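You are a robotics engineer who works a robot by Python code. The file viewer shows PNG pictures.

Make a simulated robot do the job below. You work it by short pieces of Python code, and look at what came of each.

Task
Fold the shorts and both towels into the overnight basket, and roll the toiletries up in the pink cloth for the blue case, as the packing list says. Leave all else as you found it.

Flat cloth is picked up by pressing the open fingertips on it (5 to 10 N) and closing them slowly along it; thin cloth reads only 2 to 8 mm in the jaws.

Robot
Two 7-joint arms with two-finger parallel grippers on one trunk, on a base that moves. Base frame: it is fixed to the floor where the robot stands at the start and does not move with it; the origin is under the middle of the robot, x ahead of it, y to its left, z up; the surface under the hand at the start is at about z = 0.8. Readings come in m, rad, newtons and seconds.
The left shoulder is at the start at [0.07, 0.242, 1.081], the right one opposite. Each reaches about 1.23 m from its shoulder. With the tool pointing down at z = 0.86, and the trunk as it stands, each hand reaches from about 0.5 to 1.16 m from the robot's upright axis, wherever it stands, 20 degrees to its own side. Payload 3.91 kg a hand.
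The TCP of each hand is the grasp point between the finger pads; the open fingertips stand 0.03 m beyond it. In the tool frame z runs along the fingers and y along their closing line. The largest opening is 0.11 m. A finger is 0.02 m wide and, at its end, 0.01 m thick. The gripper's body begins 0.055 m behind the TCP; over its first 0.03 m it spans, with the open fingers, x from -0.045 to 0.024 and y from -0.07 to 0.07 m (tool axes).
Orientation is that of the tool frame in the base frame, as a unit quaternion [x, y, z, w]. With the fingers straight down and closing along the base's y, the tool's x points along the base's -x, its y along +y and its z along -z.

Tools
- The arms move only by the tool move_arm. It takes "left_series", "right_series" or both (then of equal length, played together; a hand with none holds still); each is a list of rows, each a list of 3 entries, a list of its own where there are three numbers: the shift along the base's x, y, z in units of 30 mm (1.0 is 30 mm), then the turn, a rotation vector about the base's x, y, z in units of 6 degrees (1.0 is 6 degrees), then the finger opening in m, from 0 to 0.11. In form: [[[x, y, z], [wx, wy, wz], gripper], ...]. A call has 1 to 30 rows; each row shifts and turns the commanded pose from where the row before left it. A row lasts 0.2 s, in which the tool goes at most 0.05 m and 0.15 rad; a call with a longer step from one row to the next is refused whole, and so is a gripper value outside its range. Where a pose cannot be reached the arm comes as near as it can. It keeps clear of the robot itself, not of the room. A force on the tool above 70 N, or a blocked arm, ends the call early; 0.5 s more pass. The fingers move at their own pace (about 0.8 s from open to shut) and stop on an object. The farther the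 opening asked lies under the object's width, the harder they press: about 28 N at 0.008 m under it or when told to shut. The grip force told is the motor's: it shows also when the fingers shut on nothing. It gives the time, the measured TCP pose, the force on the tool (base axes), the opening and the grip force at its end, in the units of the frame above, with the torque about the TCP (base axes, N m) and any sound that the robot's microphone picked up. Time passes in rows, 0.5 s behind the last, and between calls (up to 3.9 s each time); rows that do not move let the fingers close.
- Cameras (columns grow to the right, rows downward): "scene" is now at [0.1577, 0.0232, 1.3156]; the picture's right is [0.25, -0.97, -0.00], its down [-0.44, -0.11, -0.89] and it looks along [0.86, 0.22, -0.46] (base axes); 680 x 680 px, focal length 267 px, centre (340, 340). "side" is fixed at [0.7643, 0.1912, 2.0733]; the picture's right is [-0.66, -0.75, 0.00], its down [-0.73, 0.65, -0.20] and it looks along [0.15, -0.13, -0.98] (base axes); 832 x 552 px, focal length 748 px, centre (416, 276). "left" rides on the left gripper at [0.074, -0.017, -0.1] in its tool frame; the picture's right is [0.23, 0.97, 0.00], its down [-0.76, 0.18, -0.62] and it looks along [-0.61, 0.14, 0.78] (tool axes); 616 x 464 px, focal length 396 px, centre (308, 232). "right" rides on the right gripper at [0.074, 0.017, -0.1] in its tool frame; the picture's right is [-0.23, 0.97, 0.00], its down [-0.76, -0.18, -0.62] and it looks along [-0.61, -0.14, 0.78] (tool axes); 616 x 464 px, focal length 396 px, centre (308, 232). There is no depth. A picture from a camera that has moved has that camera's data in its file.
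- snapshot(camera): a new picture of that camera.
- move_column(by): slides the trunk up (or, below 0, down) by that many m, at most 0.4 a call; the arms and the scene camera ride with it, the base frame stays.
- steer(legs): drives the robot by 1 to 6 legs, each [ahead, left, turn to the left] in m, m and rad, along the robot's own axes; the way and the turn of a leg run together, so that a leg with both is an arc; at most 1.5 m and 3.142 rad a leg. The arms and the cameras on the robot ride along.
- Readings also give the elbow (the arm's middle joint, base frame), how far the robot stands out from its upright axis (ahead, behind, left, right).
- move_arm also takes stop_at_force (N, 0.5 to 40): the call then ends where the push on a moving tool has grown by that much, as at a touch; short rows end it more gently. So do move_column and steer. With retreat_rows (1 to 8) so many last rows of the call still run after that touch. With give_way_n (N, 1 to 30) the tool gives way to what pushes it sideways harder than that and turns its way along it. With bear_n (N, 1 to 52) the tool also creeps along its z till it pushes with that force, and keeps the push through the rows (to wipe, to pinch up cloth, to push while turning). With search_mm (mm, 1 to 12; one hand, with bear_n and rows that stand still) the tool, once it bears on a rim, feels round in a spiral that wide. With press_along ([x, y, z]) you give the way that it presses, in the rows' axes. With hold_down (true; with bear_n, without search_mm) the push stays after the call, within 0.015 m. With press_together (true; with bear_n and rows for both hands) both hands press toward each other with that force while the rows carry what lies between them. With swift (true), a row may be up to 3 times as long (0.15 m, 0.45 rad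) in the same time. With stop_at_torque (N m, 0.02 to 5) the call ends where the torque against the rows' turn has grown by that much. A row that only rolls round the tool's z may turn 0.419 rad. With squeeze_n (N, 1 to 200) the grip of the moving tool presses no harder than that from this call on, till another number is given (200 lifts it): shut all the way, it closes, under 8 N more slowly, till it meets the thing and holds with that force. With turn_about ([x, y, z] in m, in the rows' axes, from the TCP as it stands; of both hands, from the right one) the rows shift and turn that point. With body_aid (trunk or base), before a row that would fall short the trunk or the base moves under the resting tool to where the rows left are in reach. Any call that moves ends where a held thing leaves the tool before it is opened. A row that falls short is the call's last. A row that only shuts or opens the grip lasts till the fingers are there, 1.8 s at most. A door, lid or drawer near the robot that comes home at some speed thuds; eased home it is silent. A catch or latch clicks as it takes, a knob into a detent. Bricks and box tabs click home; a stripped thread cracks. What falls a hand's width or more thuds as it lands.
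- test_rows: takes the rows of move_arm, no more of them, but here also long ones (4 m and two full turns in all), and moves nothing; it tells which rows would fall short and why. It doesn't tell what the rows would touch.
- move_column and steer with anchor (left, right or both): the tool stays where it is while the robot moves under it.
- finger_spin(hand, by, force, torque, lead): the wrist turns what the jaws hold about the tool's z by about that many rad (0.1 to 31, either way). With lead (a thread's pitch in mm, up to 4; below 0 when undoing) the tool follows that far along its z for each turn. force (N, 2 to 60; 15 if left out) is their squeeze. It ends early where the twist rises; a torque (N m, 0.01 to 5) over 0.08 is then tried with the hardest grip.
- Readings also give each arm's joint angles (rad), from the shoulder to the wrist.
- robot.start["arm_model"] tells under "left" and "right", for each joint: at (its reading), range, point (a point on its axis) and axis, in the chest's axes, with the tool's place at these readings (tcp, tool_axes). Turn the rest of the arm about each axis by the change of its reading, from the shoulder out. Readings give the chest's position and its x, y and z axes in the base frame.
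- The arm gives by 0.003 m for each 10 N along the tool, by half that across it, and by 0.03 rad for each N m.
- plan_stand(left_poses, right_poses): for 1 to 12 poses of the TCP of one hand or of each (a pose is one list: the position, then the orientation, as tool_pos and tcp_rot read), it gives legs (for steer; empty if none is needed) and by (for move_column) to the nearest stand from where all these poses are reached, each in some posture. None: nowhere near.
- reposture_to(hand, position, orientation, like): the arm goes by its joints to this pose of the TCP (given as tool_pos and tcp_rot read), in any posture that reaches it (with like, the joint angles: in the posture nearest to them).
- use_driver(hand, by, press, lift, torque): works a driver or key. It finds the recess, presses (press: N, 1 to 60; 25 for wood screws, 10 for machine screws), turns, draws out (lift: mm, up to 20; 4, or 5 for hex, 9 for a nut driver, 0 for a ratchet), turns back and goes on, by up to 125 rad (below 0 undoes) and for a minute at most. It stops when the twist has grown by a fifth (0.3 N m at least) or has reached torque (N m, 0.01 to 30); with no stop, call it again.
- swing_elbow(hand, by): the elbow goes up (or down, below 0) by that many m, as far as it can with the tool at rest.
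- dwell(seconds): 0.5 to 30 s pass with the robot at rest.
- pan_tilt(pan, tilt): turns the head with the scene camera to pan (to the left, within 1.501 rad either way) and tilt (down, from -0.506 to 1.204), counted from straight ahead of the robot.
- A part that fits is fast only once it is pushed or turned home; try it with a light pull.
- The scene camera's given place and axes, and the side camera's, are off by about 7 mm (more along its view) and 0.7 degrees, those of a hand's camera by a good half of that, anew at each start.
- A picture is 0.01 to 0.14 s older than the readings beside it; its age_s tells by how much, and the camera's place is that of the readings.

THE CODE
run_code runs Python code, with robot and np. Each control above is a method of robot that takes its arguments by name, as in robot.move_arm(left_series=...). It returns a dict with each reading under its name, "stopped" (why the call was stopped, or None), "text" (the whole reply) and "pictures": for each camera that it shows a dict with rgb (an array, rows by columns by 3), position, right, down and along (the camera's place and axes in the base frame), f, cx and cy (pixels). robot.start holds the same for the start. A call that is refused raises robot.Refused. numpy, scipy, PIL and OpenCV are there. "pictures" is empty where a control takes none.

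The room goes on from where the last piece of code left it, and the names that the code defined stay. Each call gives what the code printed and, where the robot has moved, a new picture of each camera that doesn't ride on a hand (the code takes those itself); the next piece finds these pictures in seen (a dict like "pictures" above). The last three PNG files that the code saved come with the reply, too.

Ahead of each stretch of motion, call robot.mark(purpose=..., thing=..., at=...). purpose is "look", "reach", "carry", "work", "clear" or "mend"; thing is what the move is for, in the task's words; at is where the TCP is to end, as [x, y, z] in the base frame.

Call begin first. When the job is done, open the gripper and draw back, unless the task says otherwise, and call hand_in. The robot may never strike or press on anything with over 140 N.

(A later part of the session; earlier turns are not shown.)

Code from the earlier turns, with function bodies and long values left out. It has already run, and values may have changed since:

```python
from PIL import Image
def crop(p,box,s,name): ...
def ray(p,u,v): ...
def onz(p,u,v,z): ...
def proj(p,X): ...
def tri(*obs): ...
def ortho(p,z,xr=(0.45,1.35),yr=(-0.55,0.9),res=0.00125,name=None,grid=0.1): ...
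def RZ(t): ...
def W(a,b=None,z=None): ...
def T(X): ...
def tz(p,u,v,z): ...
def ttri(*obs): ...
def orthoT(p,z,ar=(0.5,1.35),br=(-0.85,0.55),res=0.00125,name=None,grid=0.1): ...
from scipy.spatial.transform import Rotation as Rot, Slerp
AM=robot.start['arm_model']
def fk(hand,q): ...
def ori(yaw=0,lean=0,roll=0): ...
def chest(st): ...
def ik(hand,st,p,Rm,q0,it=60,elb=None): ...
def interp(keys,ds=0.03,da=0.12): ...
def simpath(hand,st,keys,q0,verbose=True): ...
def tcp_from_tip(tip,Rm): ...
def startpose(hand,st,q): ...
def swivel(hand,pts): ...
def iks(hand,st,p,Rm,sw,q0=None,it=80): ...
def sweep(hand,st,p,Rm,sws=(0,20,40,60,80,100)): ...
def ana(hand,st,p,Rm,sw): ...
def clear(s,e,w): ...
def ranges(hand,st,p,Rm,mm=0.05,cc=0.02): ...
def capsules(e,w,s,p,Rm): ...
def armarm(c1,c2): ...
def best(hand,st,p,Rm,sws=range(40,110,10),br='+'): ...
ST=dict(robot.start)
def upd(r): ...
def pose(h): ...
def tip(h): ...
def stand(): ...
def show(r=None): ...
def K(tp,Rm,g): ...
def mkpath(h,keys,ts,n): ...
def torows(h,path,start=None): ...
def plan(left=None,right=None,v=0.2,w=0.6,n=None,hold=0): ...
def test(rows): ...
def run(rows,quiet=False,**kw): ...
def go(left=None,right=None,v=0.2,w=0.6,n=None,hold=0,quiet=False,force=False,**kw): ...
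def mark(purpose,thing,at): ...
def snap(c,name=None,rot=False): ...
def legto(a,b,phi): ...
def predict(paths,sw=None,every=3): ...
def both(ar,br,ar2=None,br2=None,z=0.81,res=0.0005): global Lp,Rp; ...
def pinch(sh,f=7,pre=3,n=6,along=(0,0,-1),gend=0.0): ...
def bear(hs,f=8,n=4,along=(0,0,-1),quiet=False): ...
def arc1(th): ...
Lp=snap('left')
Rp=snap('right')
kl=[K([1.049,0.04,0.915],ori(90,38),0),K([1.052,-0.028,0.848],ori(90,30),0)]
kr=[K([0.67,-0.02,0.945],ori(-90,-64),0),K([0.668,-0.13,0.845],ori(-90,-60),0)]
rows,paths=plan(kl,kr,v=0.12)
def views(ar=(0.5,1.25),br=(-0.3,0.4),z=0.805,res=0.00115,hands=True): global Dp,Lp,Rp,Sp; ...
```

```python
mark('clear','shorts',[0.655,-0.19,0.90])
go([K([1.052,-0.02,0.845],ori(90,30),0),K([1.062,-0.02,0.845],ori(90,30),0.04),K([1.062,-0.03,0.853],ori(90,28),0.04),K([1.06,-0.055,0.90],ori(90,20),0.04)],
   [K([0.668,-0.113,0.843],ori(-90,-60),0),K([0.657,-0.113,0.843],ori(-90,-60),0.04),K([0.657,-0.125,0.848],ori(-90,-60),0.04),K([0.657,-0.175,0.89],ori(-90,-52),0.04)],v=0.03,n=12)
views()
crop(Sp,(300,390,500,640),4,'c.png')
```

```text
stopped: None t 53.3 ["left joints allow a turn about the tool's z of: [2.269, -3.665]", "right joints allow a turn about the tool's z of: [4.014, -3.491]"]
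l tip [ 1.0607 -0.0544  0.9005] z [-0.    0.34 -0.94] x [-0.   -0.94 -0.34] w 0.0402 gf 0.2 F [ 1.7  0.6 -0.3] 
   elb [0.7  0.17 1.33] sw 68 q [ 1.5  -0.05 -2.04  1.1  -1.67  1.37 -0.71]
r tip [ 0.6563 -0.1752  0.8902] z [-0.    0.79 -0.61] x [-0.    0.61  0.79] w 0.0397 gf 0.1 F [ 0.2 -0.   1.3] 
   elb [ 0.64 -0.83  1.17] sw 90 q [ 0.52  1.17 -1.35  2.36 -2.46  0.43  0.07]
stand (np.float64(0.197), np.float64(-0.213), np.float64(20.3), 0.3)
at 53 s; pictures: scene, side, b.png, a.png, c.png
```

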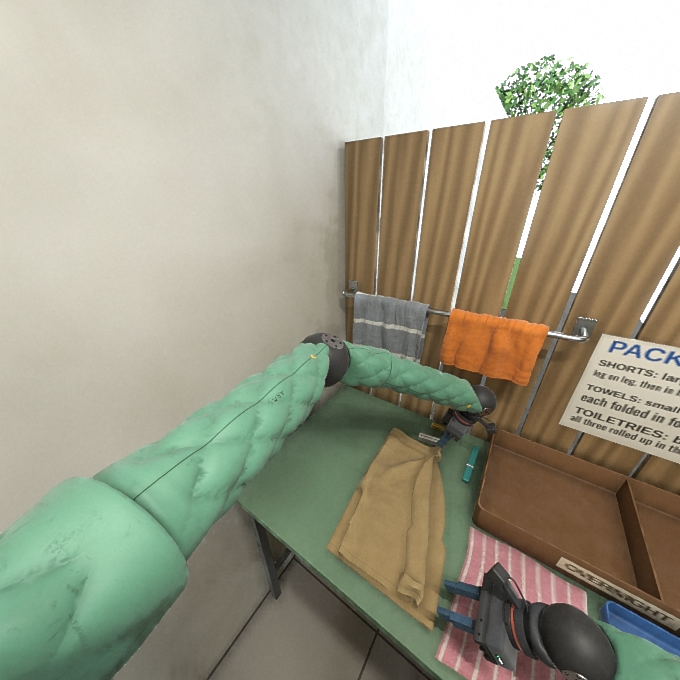

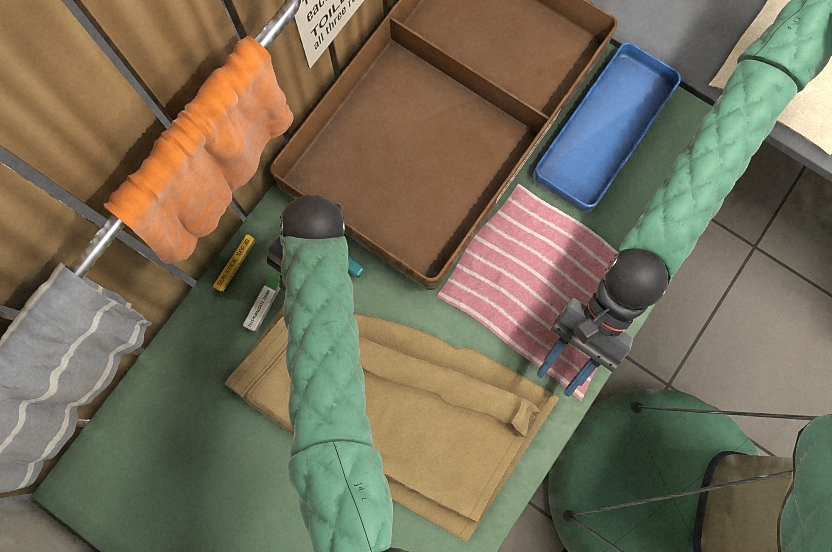

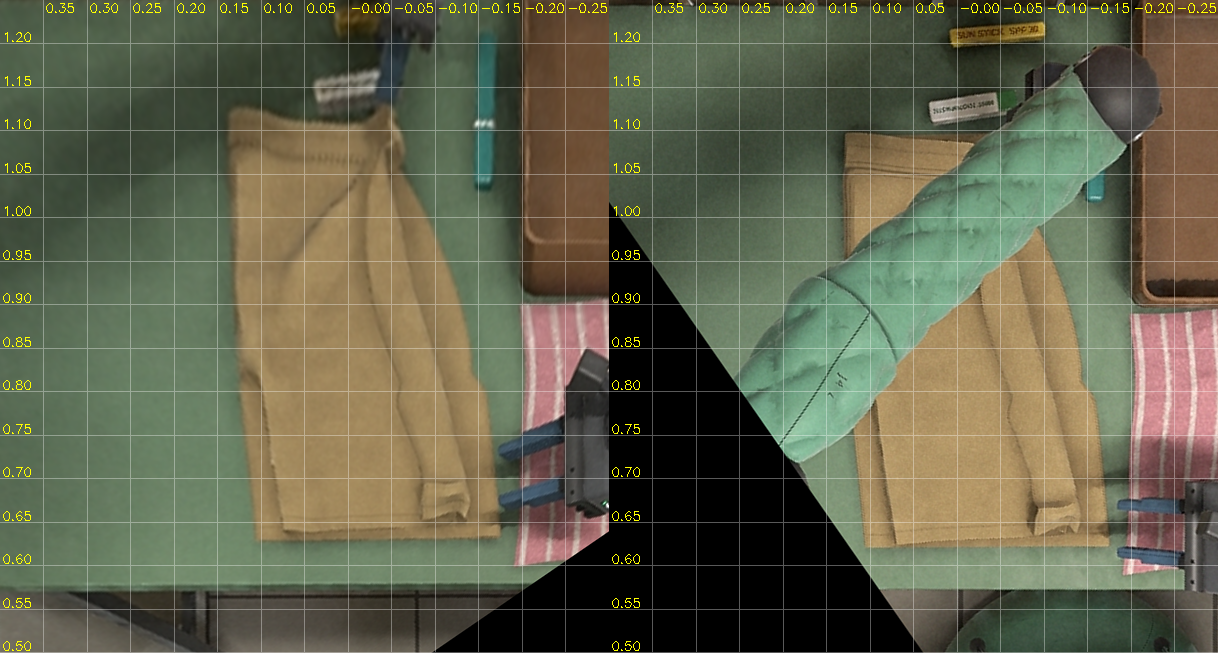

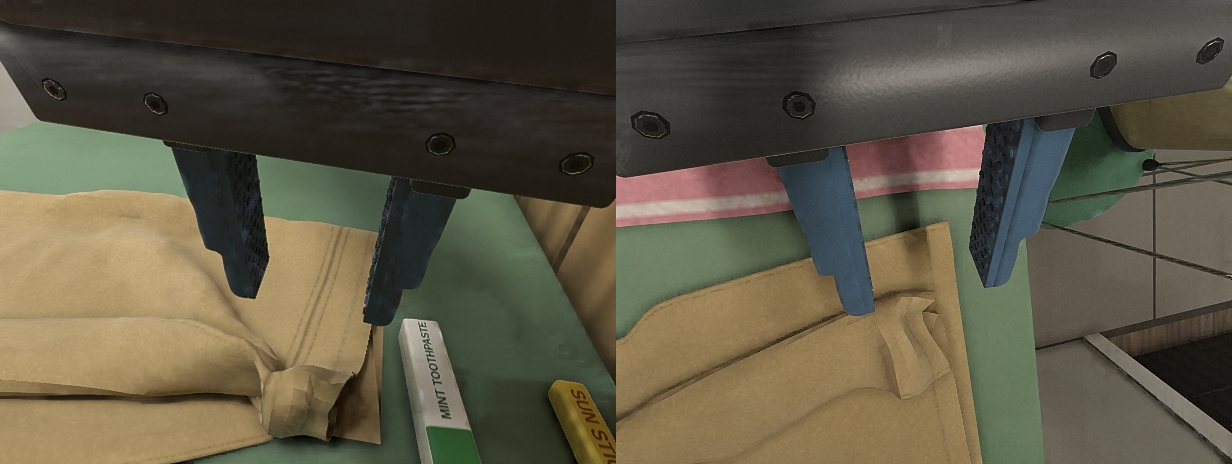

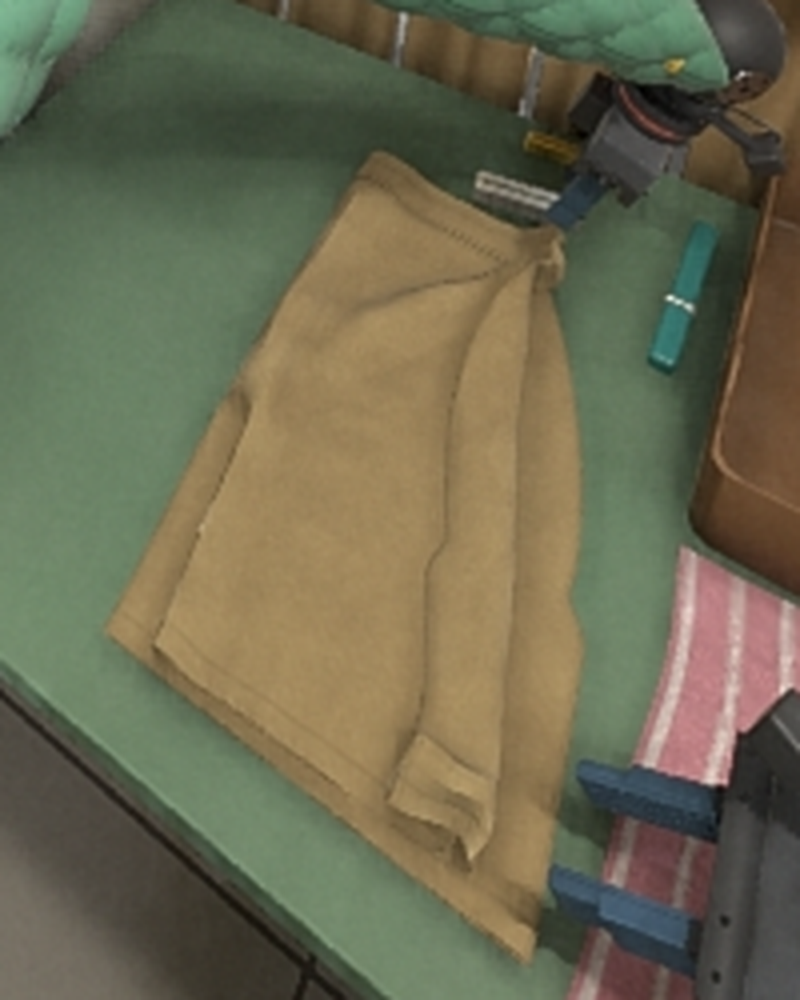

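```python
mark('mend','shorts',[0.735,-0.02,0.845])
kl=[K([0.98,0.0,0.87],ori(90,0),0.085),K([0.94,0.022,0.835],ori(90,-5),0.085),K([0.94,0.022,0.816],ori(90,-5),0.085)]
kr=[K([0.71,-0.07,0.88],ori(-90,-15),0.085),K([0.735,-0.022,0.835],ori(-90,0),0.085),K([0.735,-0.022,0.816],ori(-90,0),0.085)]
rows,paths=plan(kl,kr,v=0.1);print(len(rows['left']),test(rows));predict(paths,every=4)
run(rows,quiet=True)
bear(['left','right'],f=3,n=5)
views()
```

```text
12 every row is in reach
 0 | l m0.37 e[0.71 0.17 1.32] c0.21 | r m0.17 e[ 0.66 -0.81  1.18] c0.16 aa 0.28
 4 | l m0.51 e[0.68 0.26 1.33] c0.13 | r m0.24 e[ 0.79 -0.67  1.21] c0.20 aa 0.20
 8 | l m0.48 e[0.64 0.33 1.33] c0.06 | r m0.47 e[ 0.86 -0.52  1.21] c0.20 aa 0.10
11 | l m0.47 e[0.63 0.33 1.3 ] c0.05 | r m0.57 e[ 0.85 -0.48  1.19] c0.16 aa 0.08
stopped: None t 57.6 ["left joints allow a turn about the tool's z of: [2.094, -3.84]", "right joints allow a turn about the tool's z of: [3.491, -3.491]"]
l tip [0.9395 0.0219 0.811 ] z [-0.   -0.09 -1.  ] x [ 0.   -1.    0.09] w 0.0851 gf 0.0 F [-0.2  0.1  0.4] 
   elb [0.61 0.35 1.27] sw 76 q [ 1.38  0.33 -1.97  1.46 -1.66  1.03 -0.75]
r tip [ 0.7334 -0.0215  0.8104] z [-0. -0. -1.] x [-0.  1. -0.] w 0.0846 gf 0.1 F [ 0.1 -0.1 -0.1] 
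   elb [ 0.79 -0.52  1.08] sw 107 q [ 0.91  0.54 -1.51  1.95 -2.21  1.52  0.19]
stand (np.float64(0.197), np.float64(-0.213), np.float64(20.3), 0.3)
at 58 s; pictures: scene, side, b.png, a.png
```

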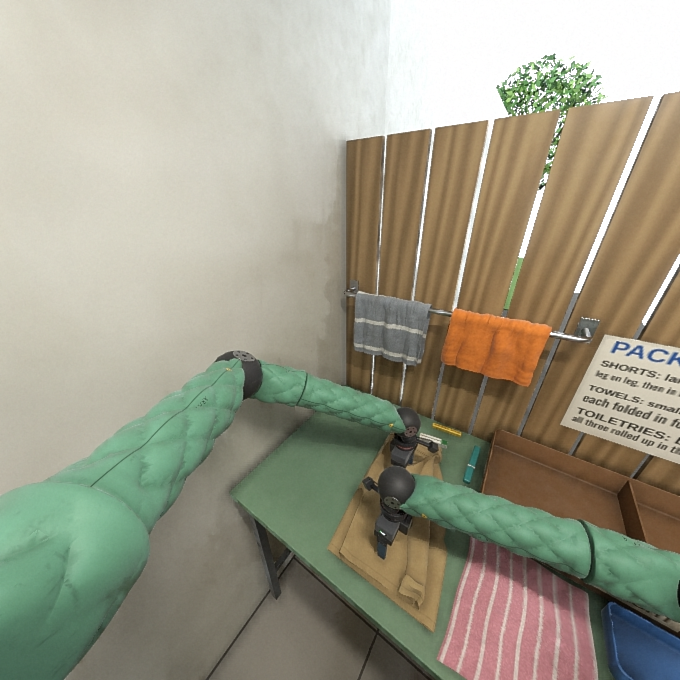

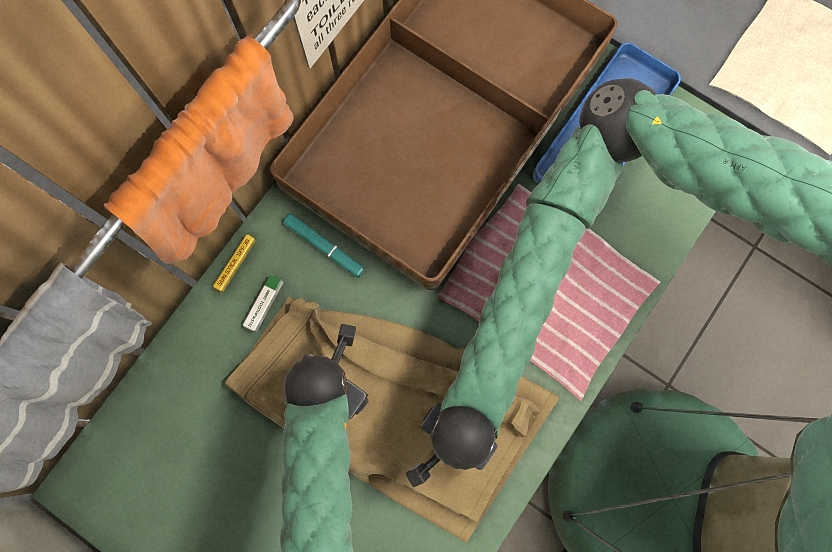

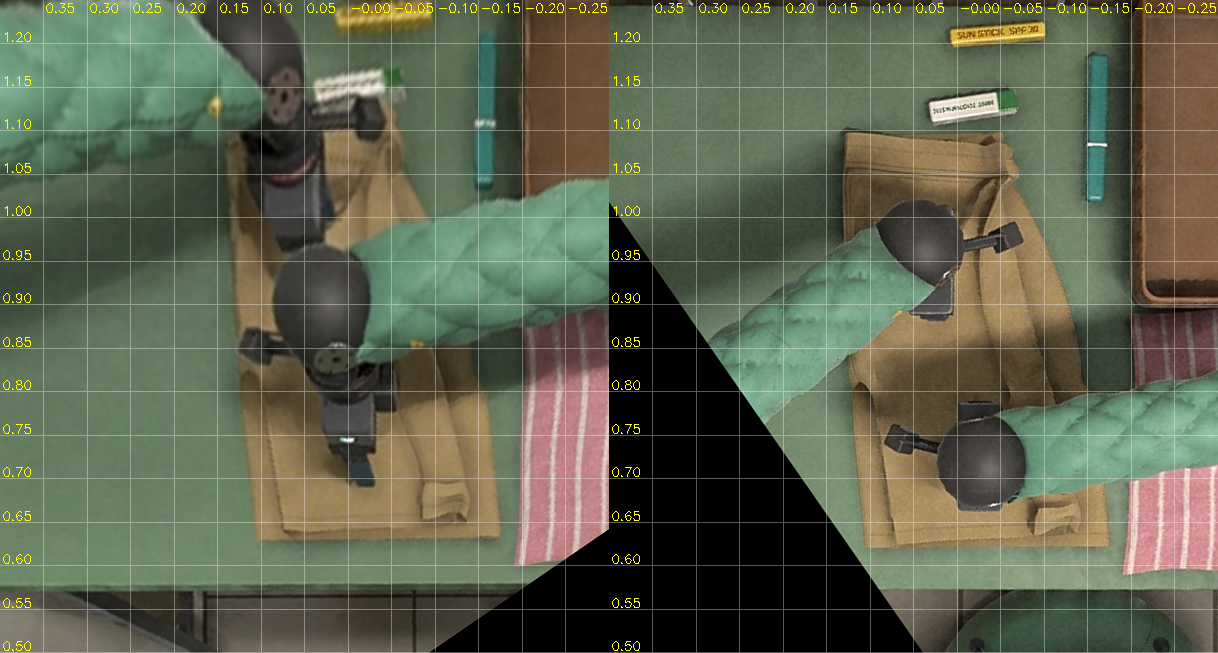

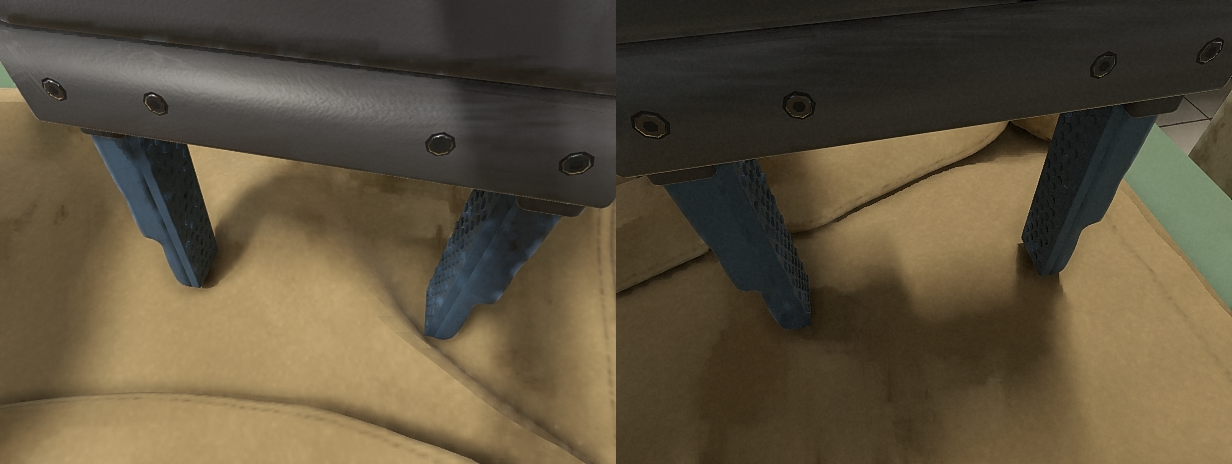

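```python
mark('mend','shorts',[0.735,-0.195,0.87])
kl=[K([0.94,0.0,0.8135],ori(90,-5),0.085),K([0.94,-0.12,0.8135],ori(90,0),0.085),K([0.94,-0.145,0.822],ori(90,0),0.085),K([0.94,-0.148,0.85],ori(90,0),0.085)]
kr=[K([0.733,-0.045,0.813],ori(-90,0),0.085),K([0.728,-0.17,0.813],ori(-90,-3),0.085),K([0.728,-0.193,0.822],ori(-90,-8),0.085),K([0.728,-0.197,0.85],ori(-90,-10),0.085)]
go(kl,kr,v=0.06)
views();crop(Sp,(300,390,500,640),4,'c.png')
```

```text
stopped: None t 62.4 ["left joints allow a turn about the tool's z of: [2.443, -3.491]", "right joints allow a turn about the tool's z of: [3.84, -3.491]"]
l tip [ 0.9399 -0.1482  0.8502] z [-0. -0. -1.] x [ 0. -1.  0.] w 0.0851 gf 0.0 F [0.3 0.1 0. ] 
   elb [0.68 0.23 1.28] sw 77 q [ 1.42  0.09 -1.96  1.44 -1.68  1.15 -0.51]
r tip [ 0.7297 -0.1974  0.8512] z [-0.    0.18 -0.98] x [0.01 0.98 0.18] w 0.0846 gf 0.1 F [-0.2  0.1 -0.2] 
   elb [ 0.73 -0.73  1.16] sw 97 q [ 0.84  0.97 -1.47  2.25 -2.23  1.27  0.1 ]
stand (np.float64(0.197), np.float64(-0.213), np.float64(20.3), 0.299)
at 62 s; pictures: scene, side, b.png, a.png, c.png
```

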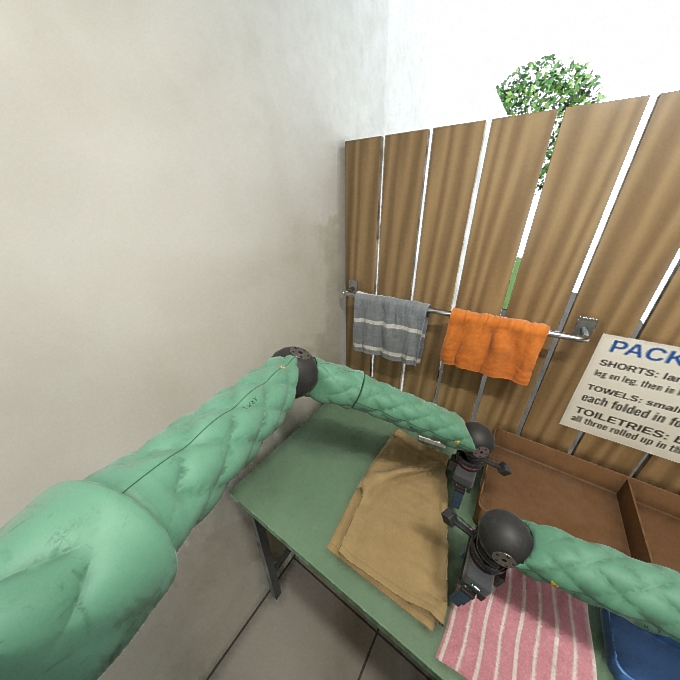

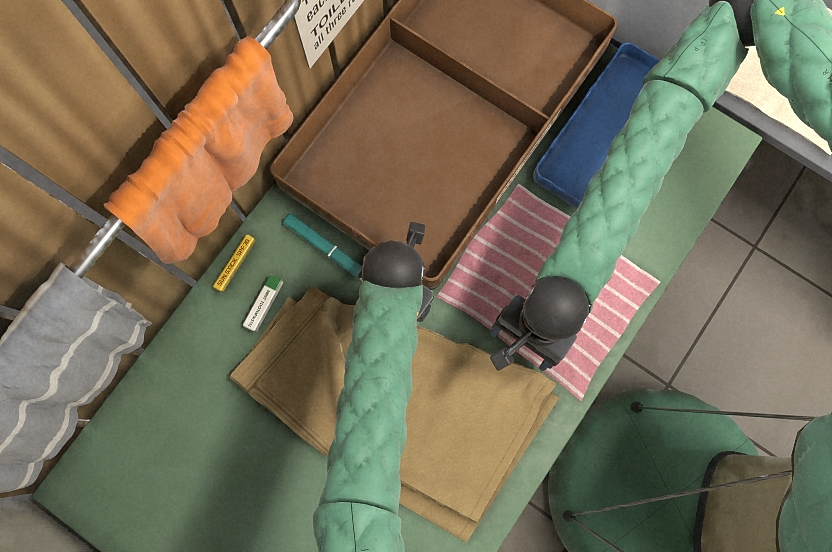

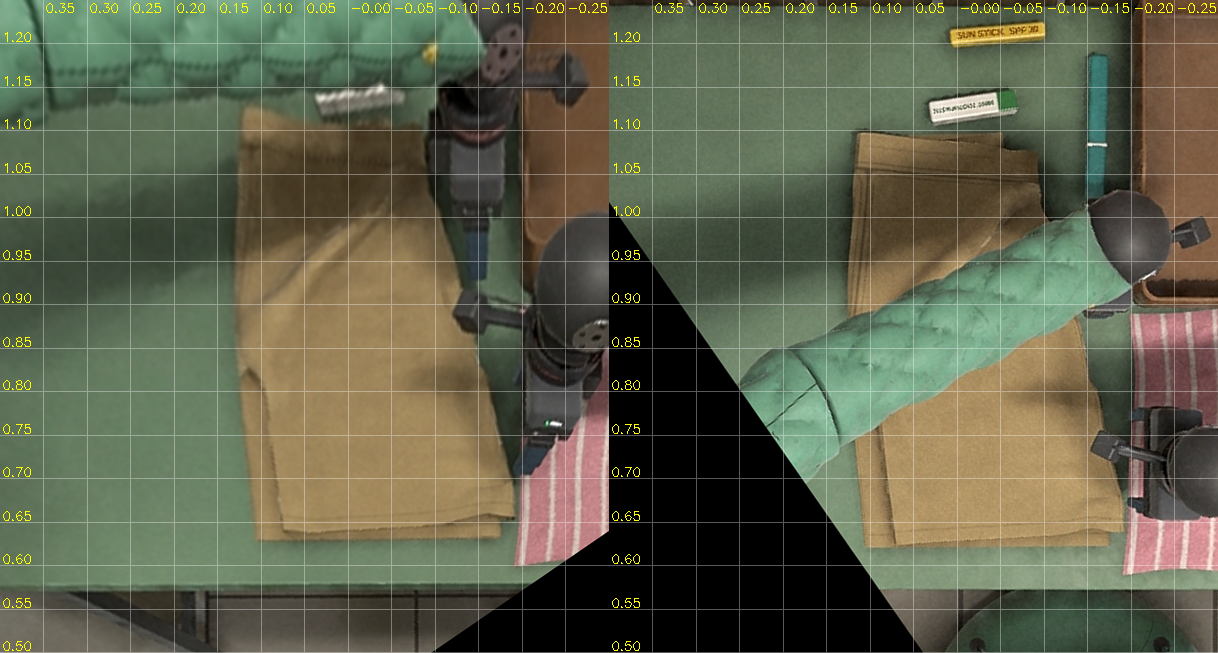

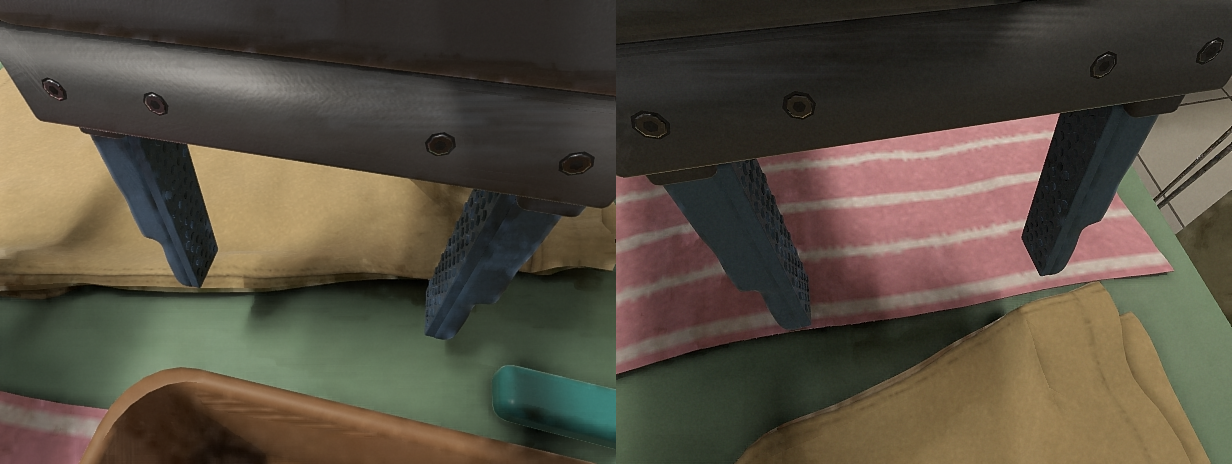

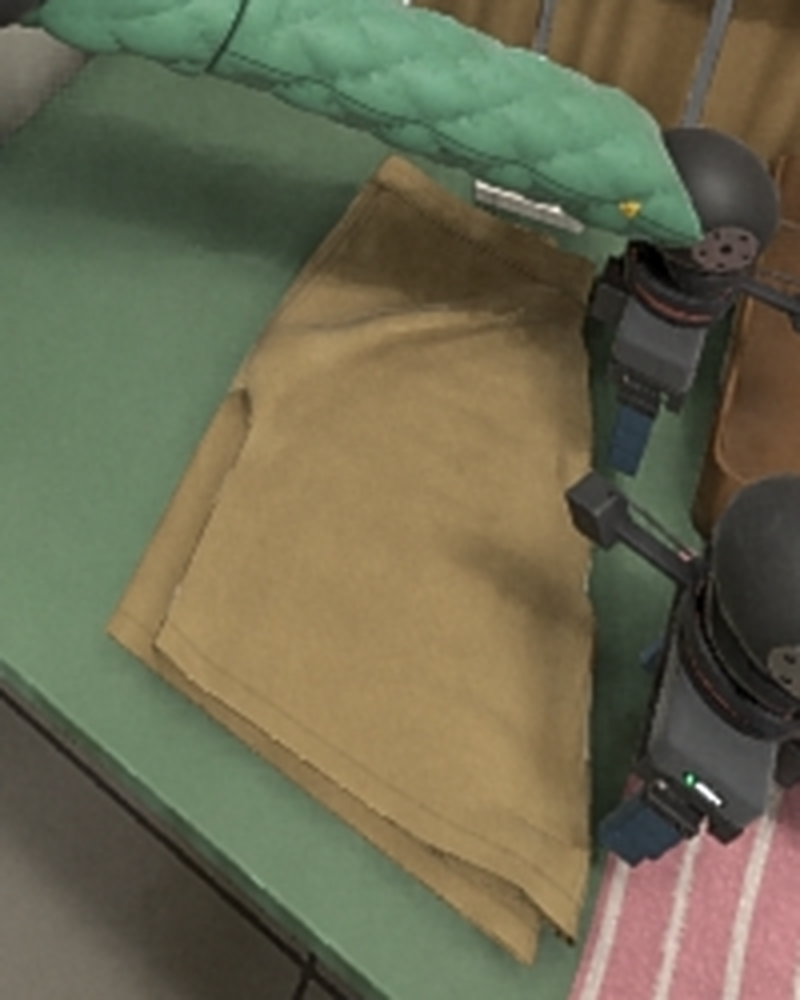

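```python
mark('reach','shorts',[0.94,-0.148,0.88])
show(robot.steer(legs=[legto(0.2,-0.34,15)],anchor='both'))
def orp(yaw,lean,pitch=0):
    """pitch>0: hand leans toward the robot (fingers point ahead)"""
    return Rot.from_euler('y',-pitch,degrees=True).as_matrix()@ori(yaw,lean)
def simgo(paths,every=4):
    st=stand();qs={h:np.array(ST[h+'_joint angles']) for h in('left','right')};N=len(next(iter(paths.values())))
    for i in range(N):
        s='%2d'%i;caps=[]
        for h in('left','right'):
            p,Rm=(paths[h][i][:2] if h in paths else pose(h))
            qs[h],err,pts=ik(h,st,p,Rm,qs[h]);caps.append(capsules(pts[3],pts[5],pts[1],p,Rm))
            rg=np.array(AM[h]['range']);m=min((qs[h]-rg[:,0]).min(),(rg[:,1]-qs[h]).min())
            s+=' | %s err%.3f m%.2f e%s sw%.0f c%.2f'%(h[0],err,m,pts[3].round(2),swivel(h,pts),clear(pts[1],pts[3],pts[5]))
        if i%every==0 or i==N-1:print(s+' aa %.2f'%armarm(*caps))
    return qs
kl=[K([0.9,-0.02,0.875],ori(90,-3),0.07),K([0.86,0.104,0.845],ori(90,-8),0.07)]
kr=[K([0.8,-0.15,0.875],ori(-90,-12),0.07),K([0.86,-0.118,0.845],ori(-90,-14),0.07)]
rows,paths=plan(kl,kr,v=0.14);print(len(rows['left']),test(rows));print(simgo(paths))
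```

```text
stopped: None t 65.7 []
l tip [ 0.9396 -0.1444  0.8499] z [-0. -0. -1.] x [-0. -1.  0.] w 0.0851 gf 0.1 F [0.2 0.1 0. ] 
   elb [0.66 0.21 1.3 ] sw 74 q [ 1.45  0.38 -1.99  1.57 -1.7   1.1  -0.58]
r tip [ 0.7289 -0.1932  0.8512] z [ 0.    0.18 -0.98] x [0.01 0.98 0.18] w 0.0846 gf 0.0 F [-0.1  0.1  0. ] 
   elb [ 0.75 -0.73  1.09] sw 108 q [ 0.9   0.61 -1.48  2.08 -2.23  1.4   0.14]
stand (np.float64(0.198), np.float64(-0.341), np.float64(15.0), 0.3)
10 every row is in reach
 0 | l err0.000 m0.57 e[0.65 0.22 1.3 ] sw74 c0.17 | r err0.000 m0.47 e[ 0.76 -0.73  1.1 ] sw108 c0.20 aa 0.09
 4 | l err0.000 m0.56 e[0.58 0.3  1.32] sw73 c0.08 | r err0.000 m0.59 e[ 0.78 -0.7   1.11] sw108 c0.21 aa 0.04
 8 | l err0.000 m0.56 e[0.51 0.36 1.32] sw72 c0.02 | r err0.000 m0.72 e[ 0.79 -0.67  1.11] sw108 c0.19 aa 0.05
 9 | l err0.000 m0.56 e[0.49 0.37 1.31] sw71 c0.02 | r err0.000 m0.73 e[ 0.79 -0.66  1.1 ] sw108 c0.18 aa 0.07
{'left': array([ 1.43071832,  0.80118776, -2.00403538,  1.65615566, -1.59136049,
        0.97634996, -0.98705723]), 'right': array([ 0.95234703,  0.49076991, -1.41498127,  1.7424831 , -2.09789795,
        1.27563284, -0.08959237])}
at 66 s; pictures: scene, side
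```

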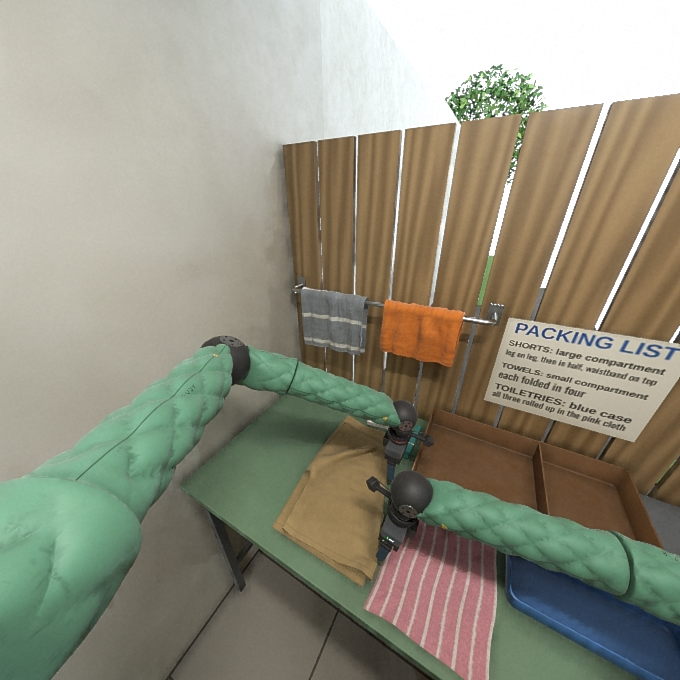

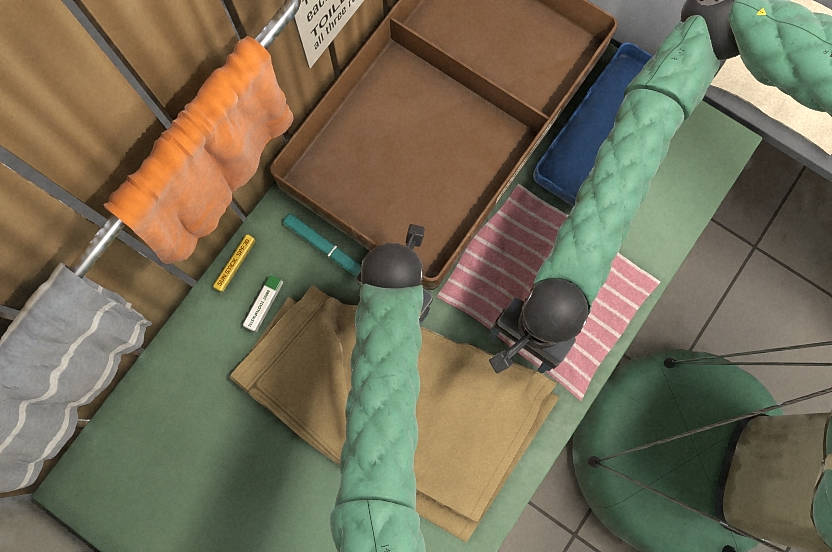

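```python
mark('reach','shorts',[0.86,0.104,0.875])
show(robot.swing_elbow(hand='left',by=0.11))
kl=[K([0.9,-0.02,0.875],ori(90,0),0.07),K([0.86,0.104,0.845],ori(90,-2),0.07)]
kr=[K([0.79,-0.165,0.875],ori(-90,-14),0.07),K([0.86,-0.118,0.845],ori(-90,-17),0.07)]
rows,paths=plan(kl,kr,v=0.14);t=test(rows);print(len(rows['left']),t);simgo(paths)
if t=='every row is in reach':run(rows)
views(ar=(0.55,1.15),br=(-0.25,0.2),res=0.0008)
a=orthoT(Lp,0.812,(0.75,0.97),(-0.03,0.22),0.0005,grid=0.05);b=orthoT(Rp,0.812,(0.75,0.97),(-0.25,0.0),0.0005,grid=0.05);Image.fromarray(np.hstack([a,b])).save('c.png')
```

```text
stopped: None t 66.9 []
l tip [ 0.9393 -0.1454  0.8504] z [-0.  0. -1.] x [-0. -1. -0.] w 0.0851 gf 0.1 F [ 0.3 -0.1  0. ] 
   elb [0.7  0.14 1.42] sw 51 q [ 1.69  0.22 -2.37  1.58 -1.42  0.8  -0.58]
r tip [ 0.7287 -0.1944  0.8515] z [ 0.    0.18 -0.98] x [0.   0.98 0.18] w 0.0846 gf 0.0 F [-0.1  0.1  0.1] 
   elb [ 0.75 -0.73  1.09] sw 108 q [ 0.9   0.61 -1.48  2.09 -2.23  1.4   0.14]
stand (np.float64(0.198), np.float64(-0.341), np.float64(15.1), 0.3)
10 every row is in reach
 0 | l err0.000 m0.20 e[0.69 0.15 1.42] sw51 c0.20 | r err0.000 m0.45 e[ 0.76 -0.73  1.1 ] sw108 c0.20 aa 0.09
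 4 | l err0.000 m0.14 e[0.64 0.23 1.44] sw49 c0.16 | r err0.000 m0.54 e[ 0.77 -0.72  1.11] sw108 c0.21 aa 0.05
 8 | l err0.000 m0.09 e[0.58 0.3  1.43] sw49 c0.09 | r err0.000 m0.72 e[ 0.78 -0.68  1.1 ] sw108 c0.19 aa 0.05
 9 | l err0.000 m0.09 e[0.58 0.31 1.43] sw49 c0.08 | r err0.000 m0.76 e[ 0.78 -0.67  1.1 ] sw108 c0.18 aa 0.06
stopped: None t 70.1 ["left joints allow a turn about the tool's z of: [2.094, -3.84]", "right joints allow a turn about the tool's z of: [3.84, -3.142]"]
l tip [0.8597 0.1049 0.8444] z [-0.   -0.04 -1.  ] x [-0.   -1.    0.04] w 0.0702 gf 0.0 F [0.1 0.2 0.3] 
   elb [0.52 0.36 1.35] sw 66 q [ 1.56  0.75 -2.16  1.71 -1.65  0.96 -0.86]
r tip [ 0.8598 -0.1175  0.8443] z [ 0.    0.29 -0.96] x [0.   0.96 0.29] w 0.0696 gf 0.2 F [0.2 0.4 0.3] 
   elb [ 0.78 -0.68  1.1 ] sw 108 q [ 0.95  0.52 -1.4   1.78 -2.11  1.24 -0.08]
stand (np.float64(0.198), np.float64(-0.341), np.float64(15.0), 0.298)
at 70 s; pictures: scene, side, b.png, a.png, c.png
```

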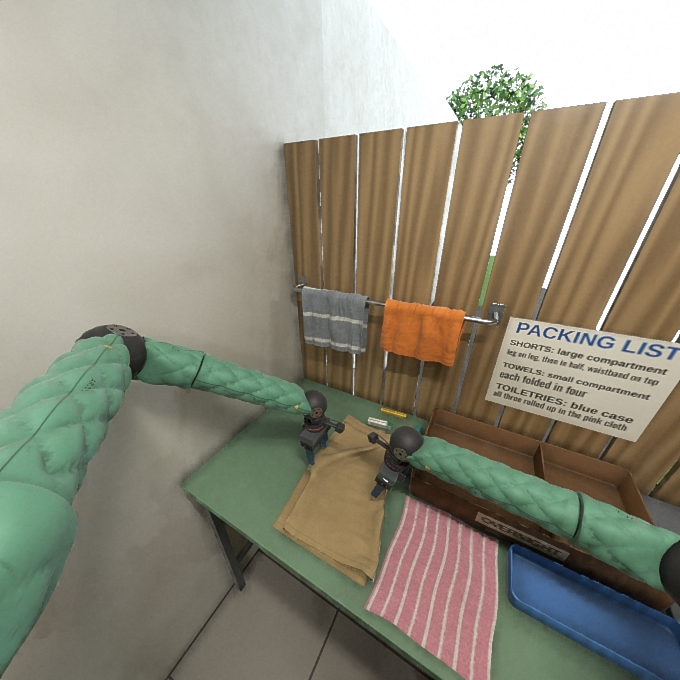

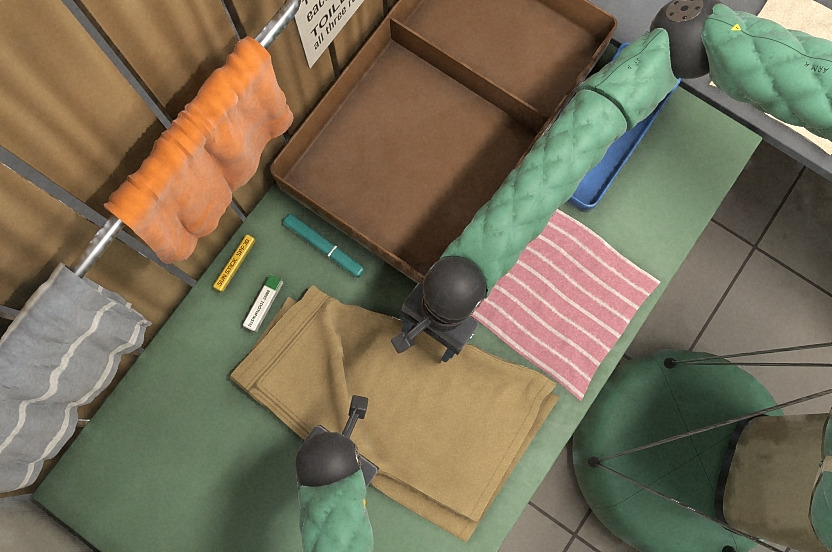

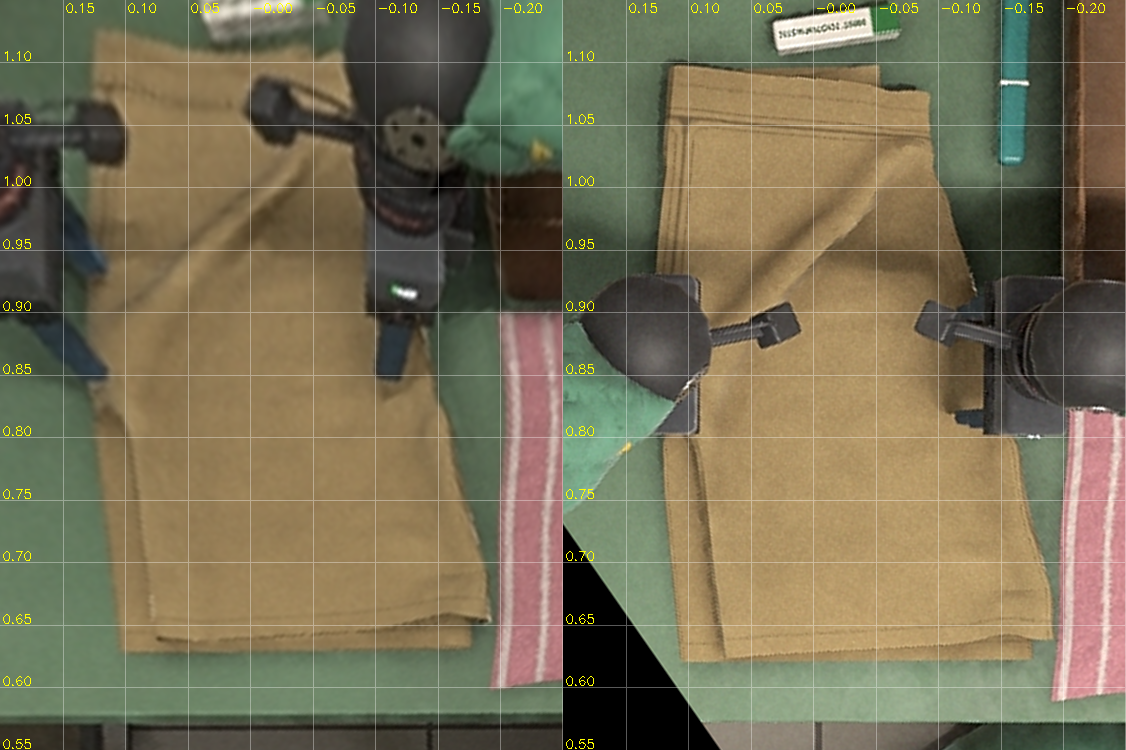

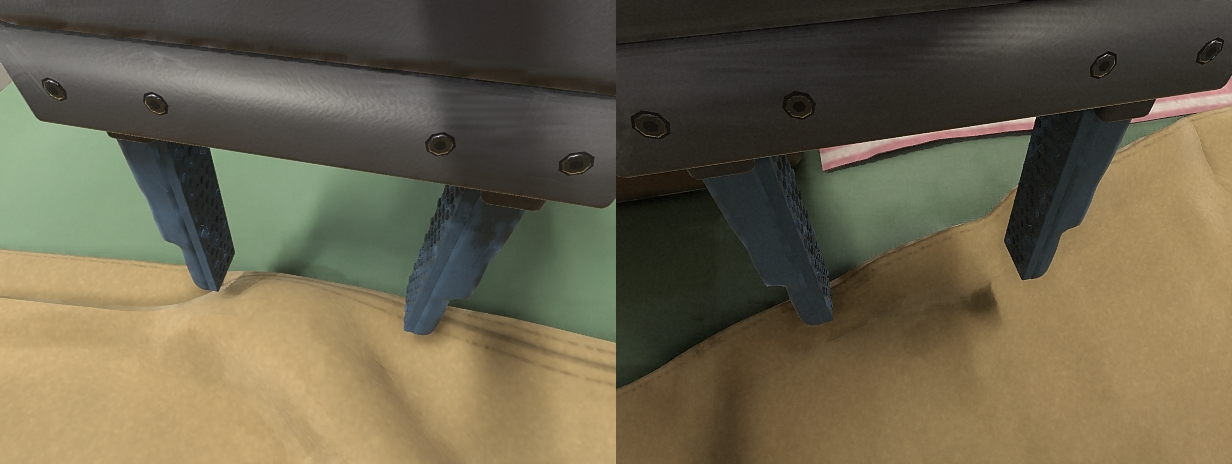

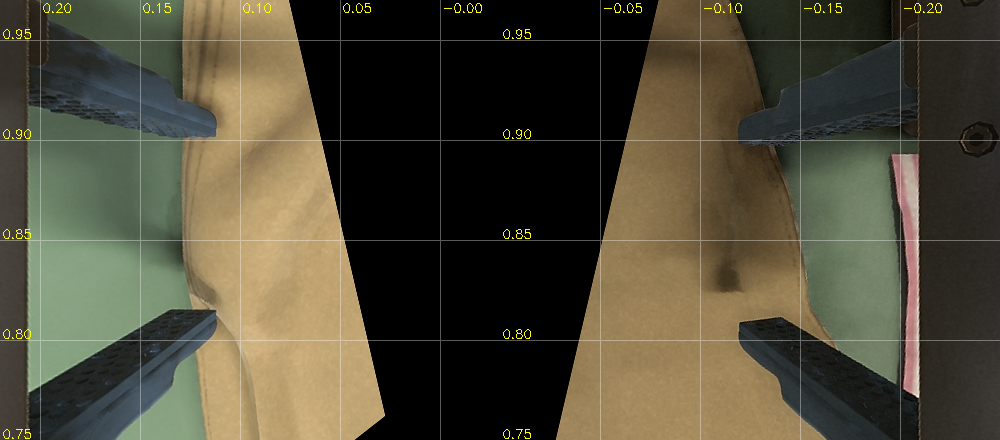

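```python
mark('reach','shorts',[0.859,0.1,0.84])
go([K([0.859,0.099,0.81],ori(90,0),0.07)],[K([0.859,-0.112,0.812],ori(-90,-17),0.07)],v=0.08,quiet=True)
bear(['left','right'],f=9,n=4)
if min(T(ST[h+'_wrist_force'])[2] for h in('left','right'))<6: bear(['left','right'],f=9,n=3)
mark('work','shorts',[0.859,0.1,0.84])
pinch({'left':[0,0,0],'right':[0,0,0]},f=9,pre=0,n=8)
views(ar=(0.55,1.15),br=(-0.25,0.2),res=0.0008)
```

```text
stopped: None t 72.2 ["left joints allow a turn about the tool's z of: [2.094, -3.84]", "right joints allow a turn about the tool's z of: [3.84, -3.142]"]
l tip [0.8597 0.0983 0.8063] z [ 0. -0. -1.] x [-0. -1.  0.] w 0.0701 gf 0.1 F [-0.5 -0.1  8.6] 
   elb [0.53 0.34 1.33] sw 64 q [ 1.51  0.71 -2.17  1.67 -1.71  0.93 -0.82]
r tip [ 0.8593 -0.1122  0.8064] z [ 0.    0.3  -0.95] x [0.   0.95 0.3 ] w 0.0696 gf 0.0 F [-0.7 -0.5  8.2] 
   elb [ 0.77 -0.67  1.08] sw 109 q [ 0.91  0.49 -1.41  1.72 -2.14  1.19 -0.11]
stand (np.float64(0.198), np.float64(-0.341), np.float64(15.0), 0.298)
stopped: None t 76.9 ["left joints allow a turn about the tool's z of: [2.094, -3.84]", "right joints allow a turn about the tool's z of: [3.84, -3.142]"]
l tip [0.8596 0.0982 0.8061] z [ 0.01 -0.   -1.  ] x [ 0.01 -1.    0.  ] w 0.0115 gf 27.6 F [-0.5 -0.2  9. ] 
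   elb [0.53 0.34 1.33] sw 65 q [ 1.51  0.72 -2.16  1.67 -1.72  0.94 -0.81]
r tip [ 0.8601 -0.1113  0.8067] z [-0.    0.3  -0.95] x [0.   0.95 0.3 ] w 0.0134 gf 27.8 F [ 1.9 -1.3 10.3] 
   elb [ 0.77 -0.67  1.08] sw 109 q [ 0.91  0.49 -1.41  1.72 -2.14  1.19 -0.11]
stand (np.float64(0.198), np.float64(-0.341), np.float64(15.0), 0.298)
at 77 s; pictures: scene, side, b.png, a.png
```

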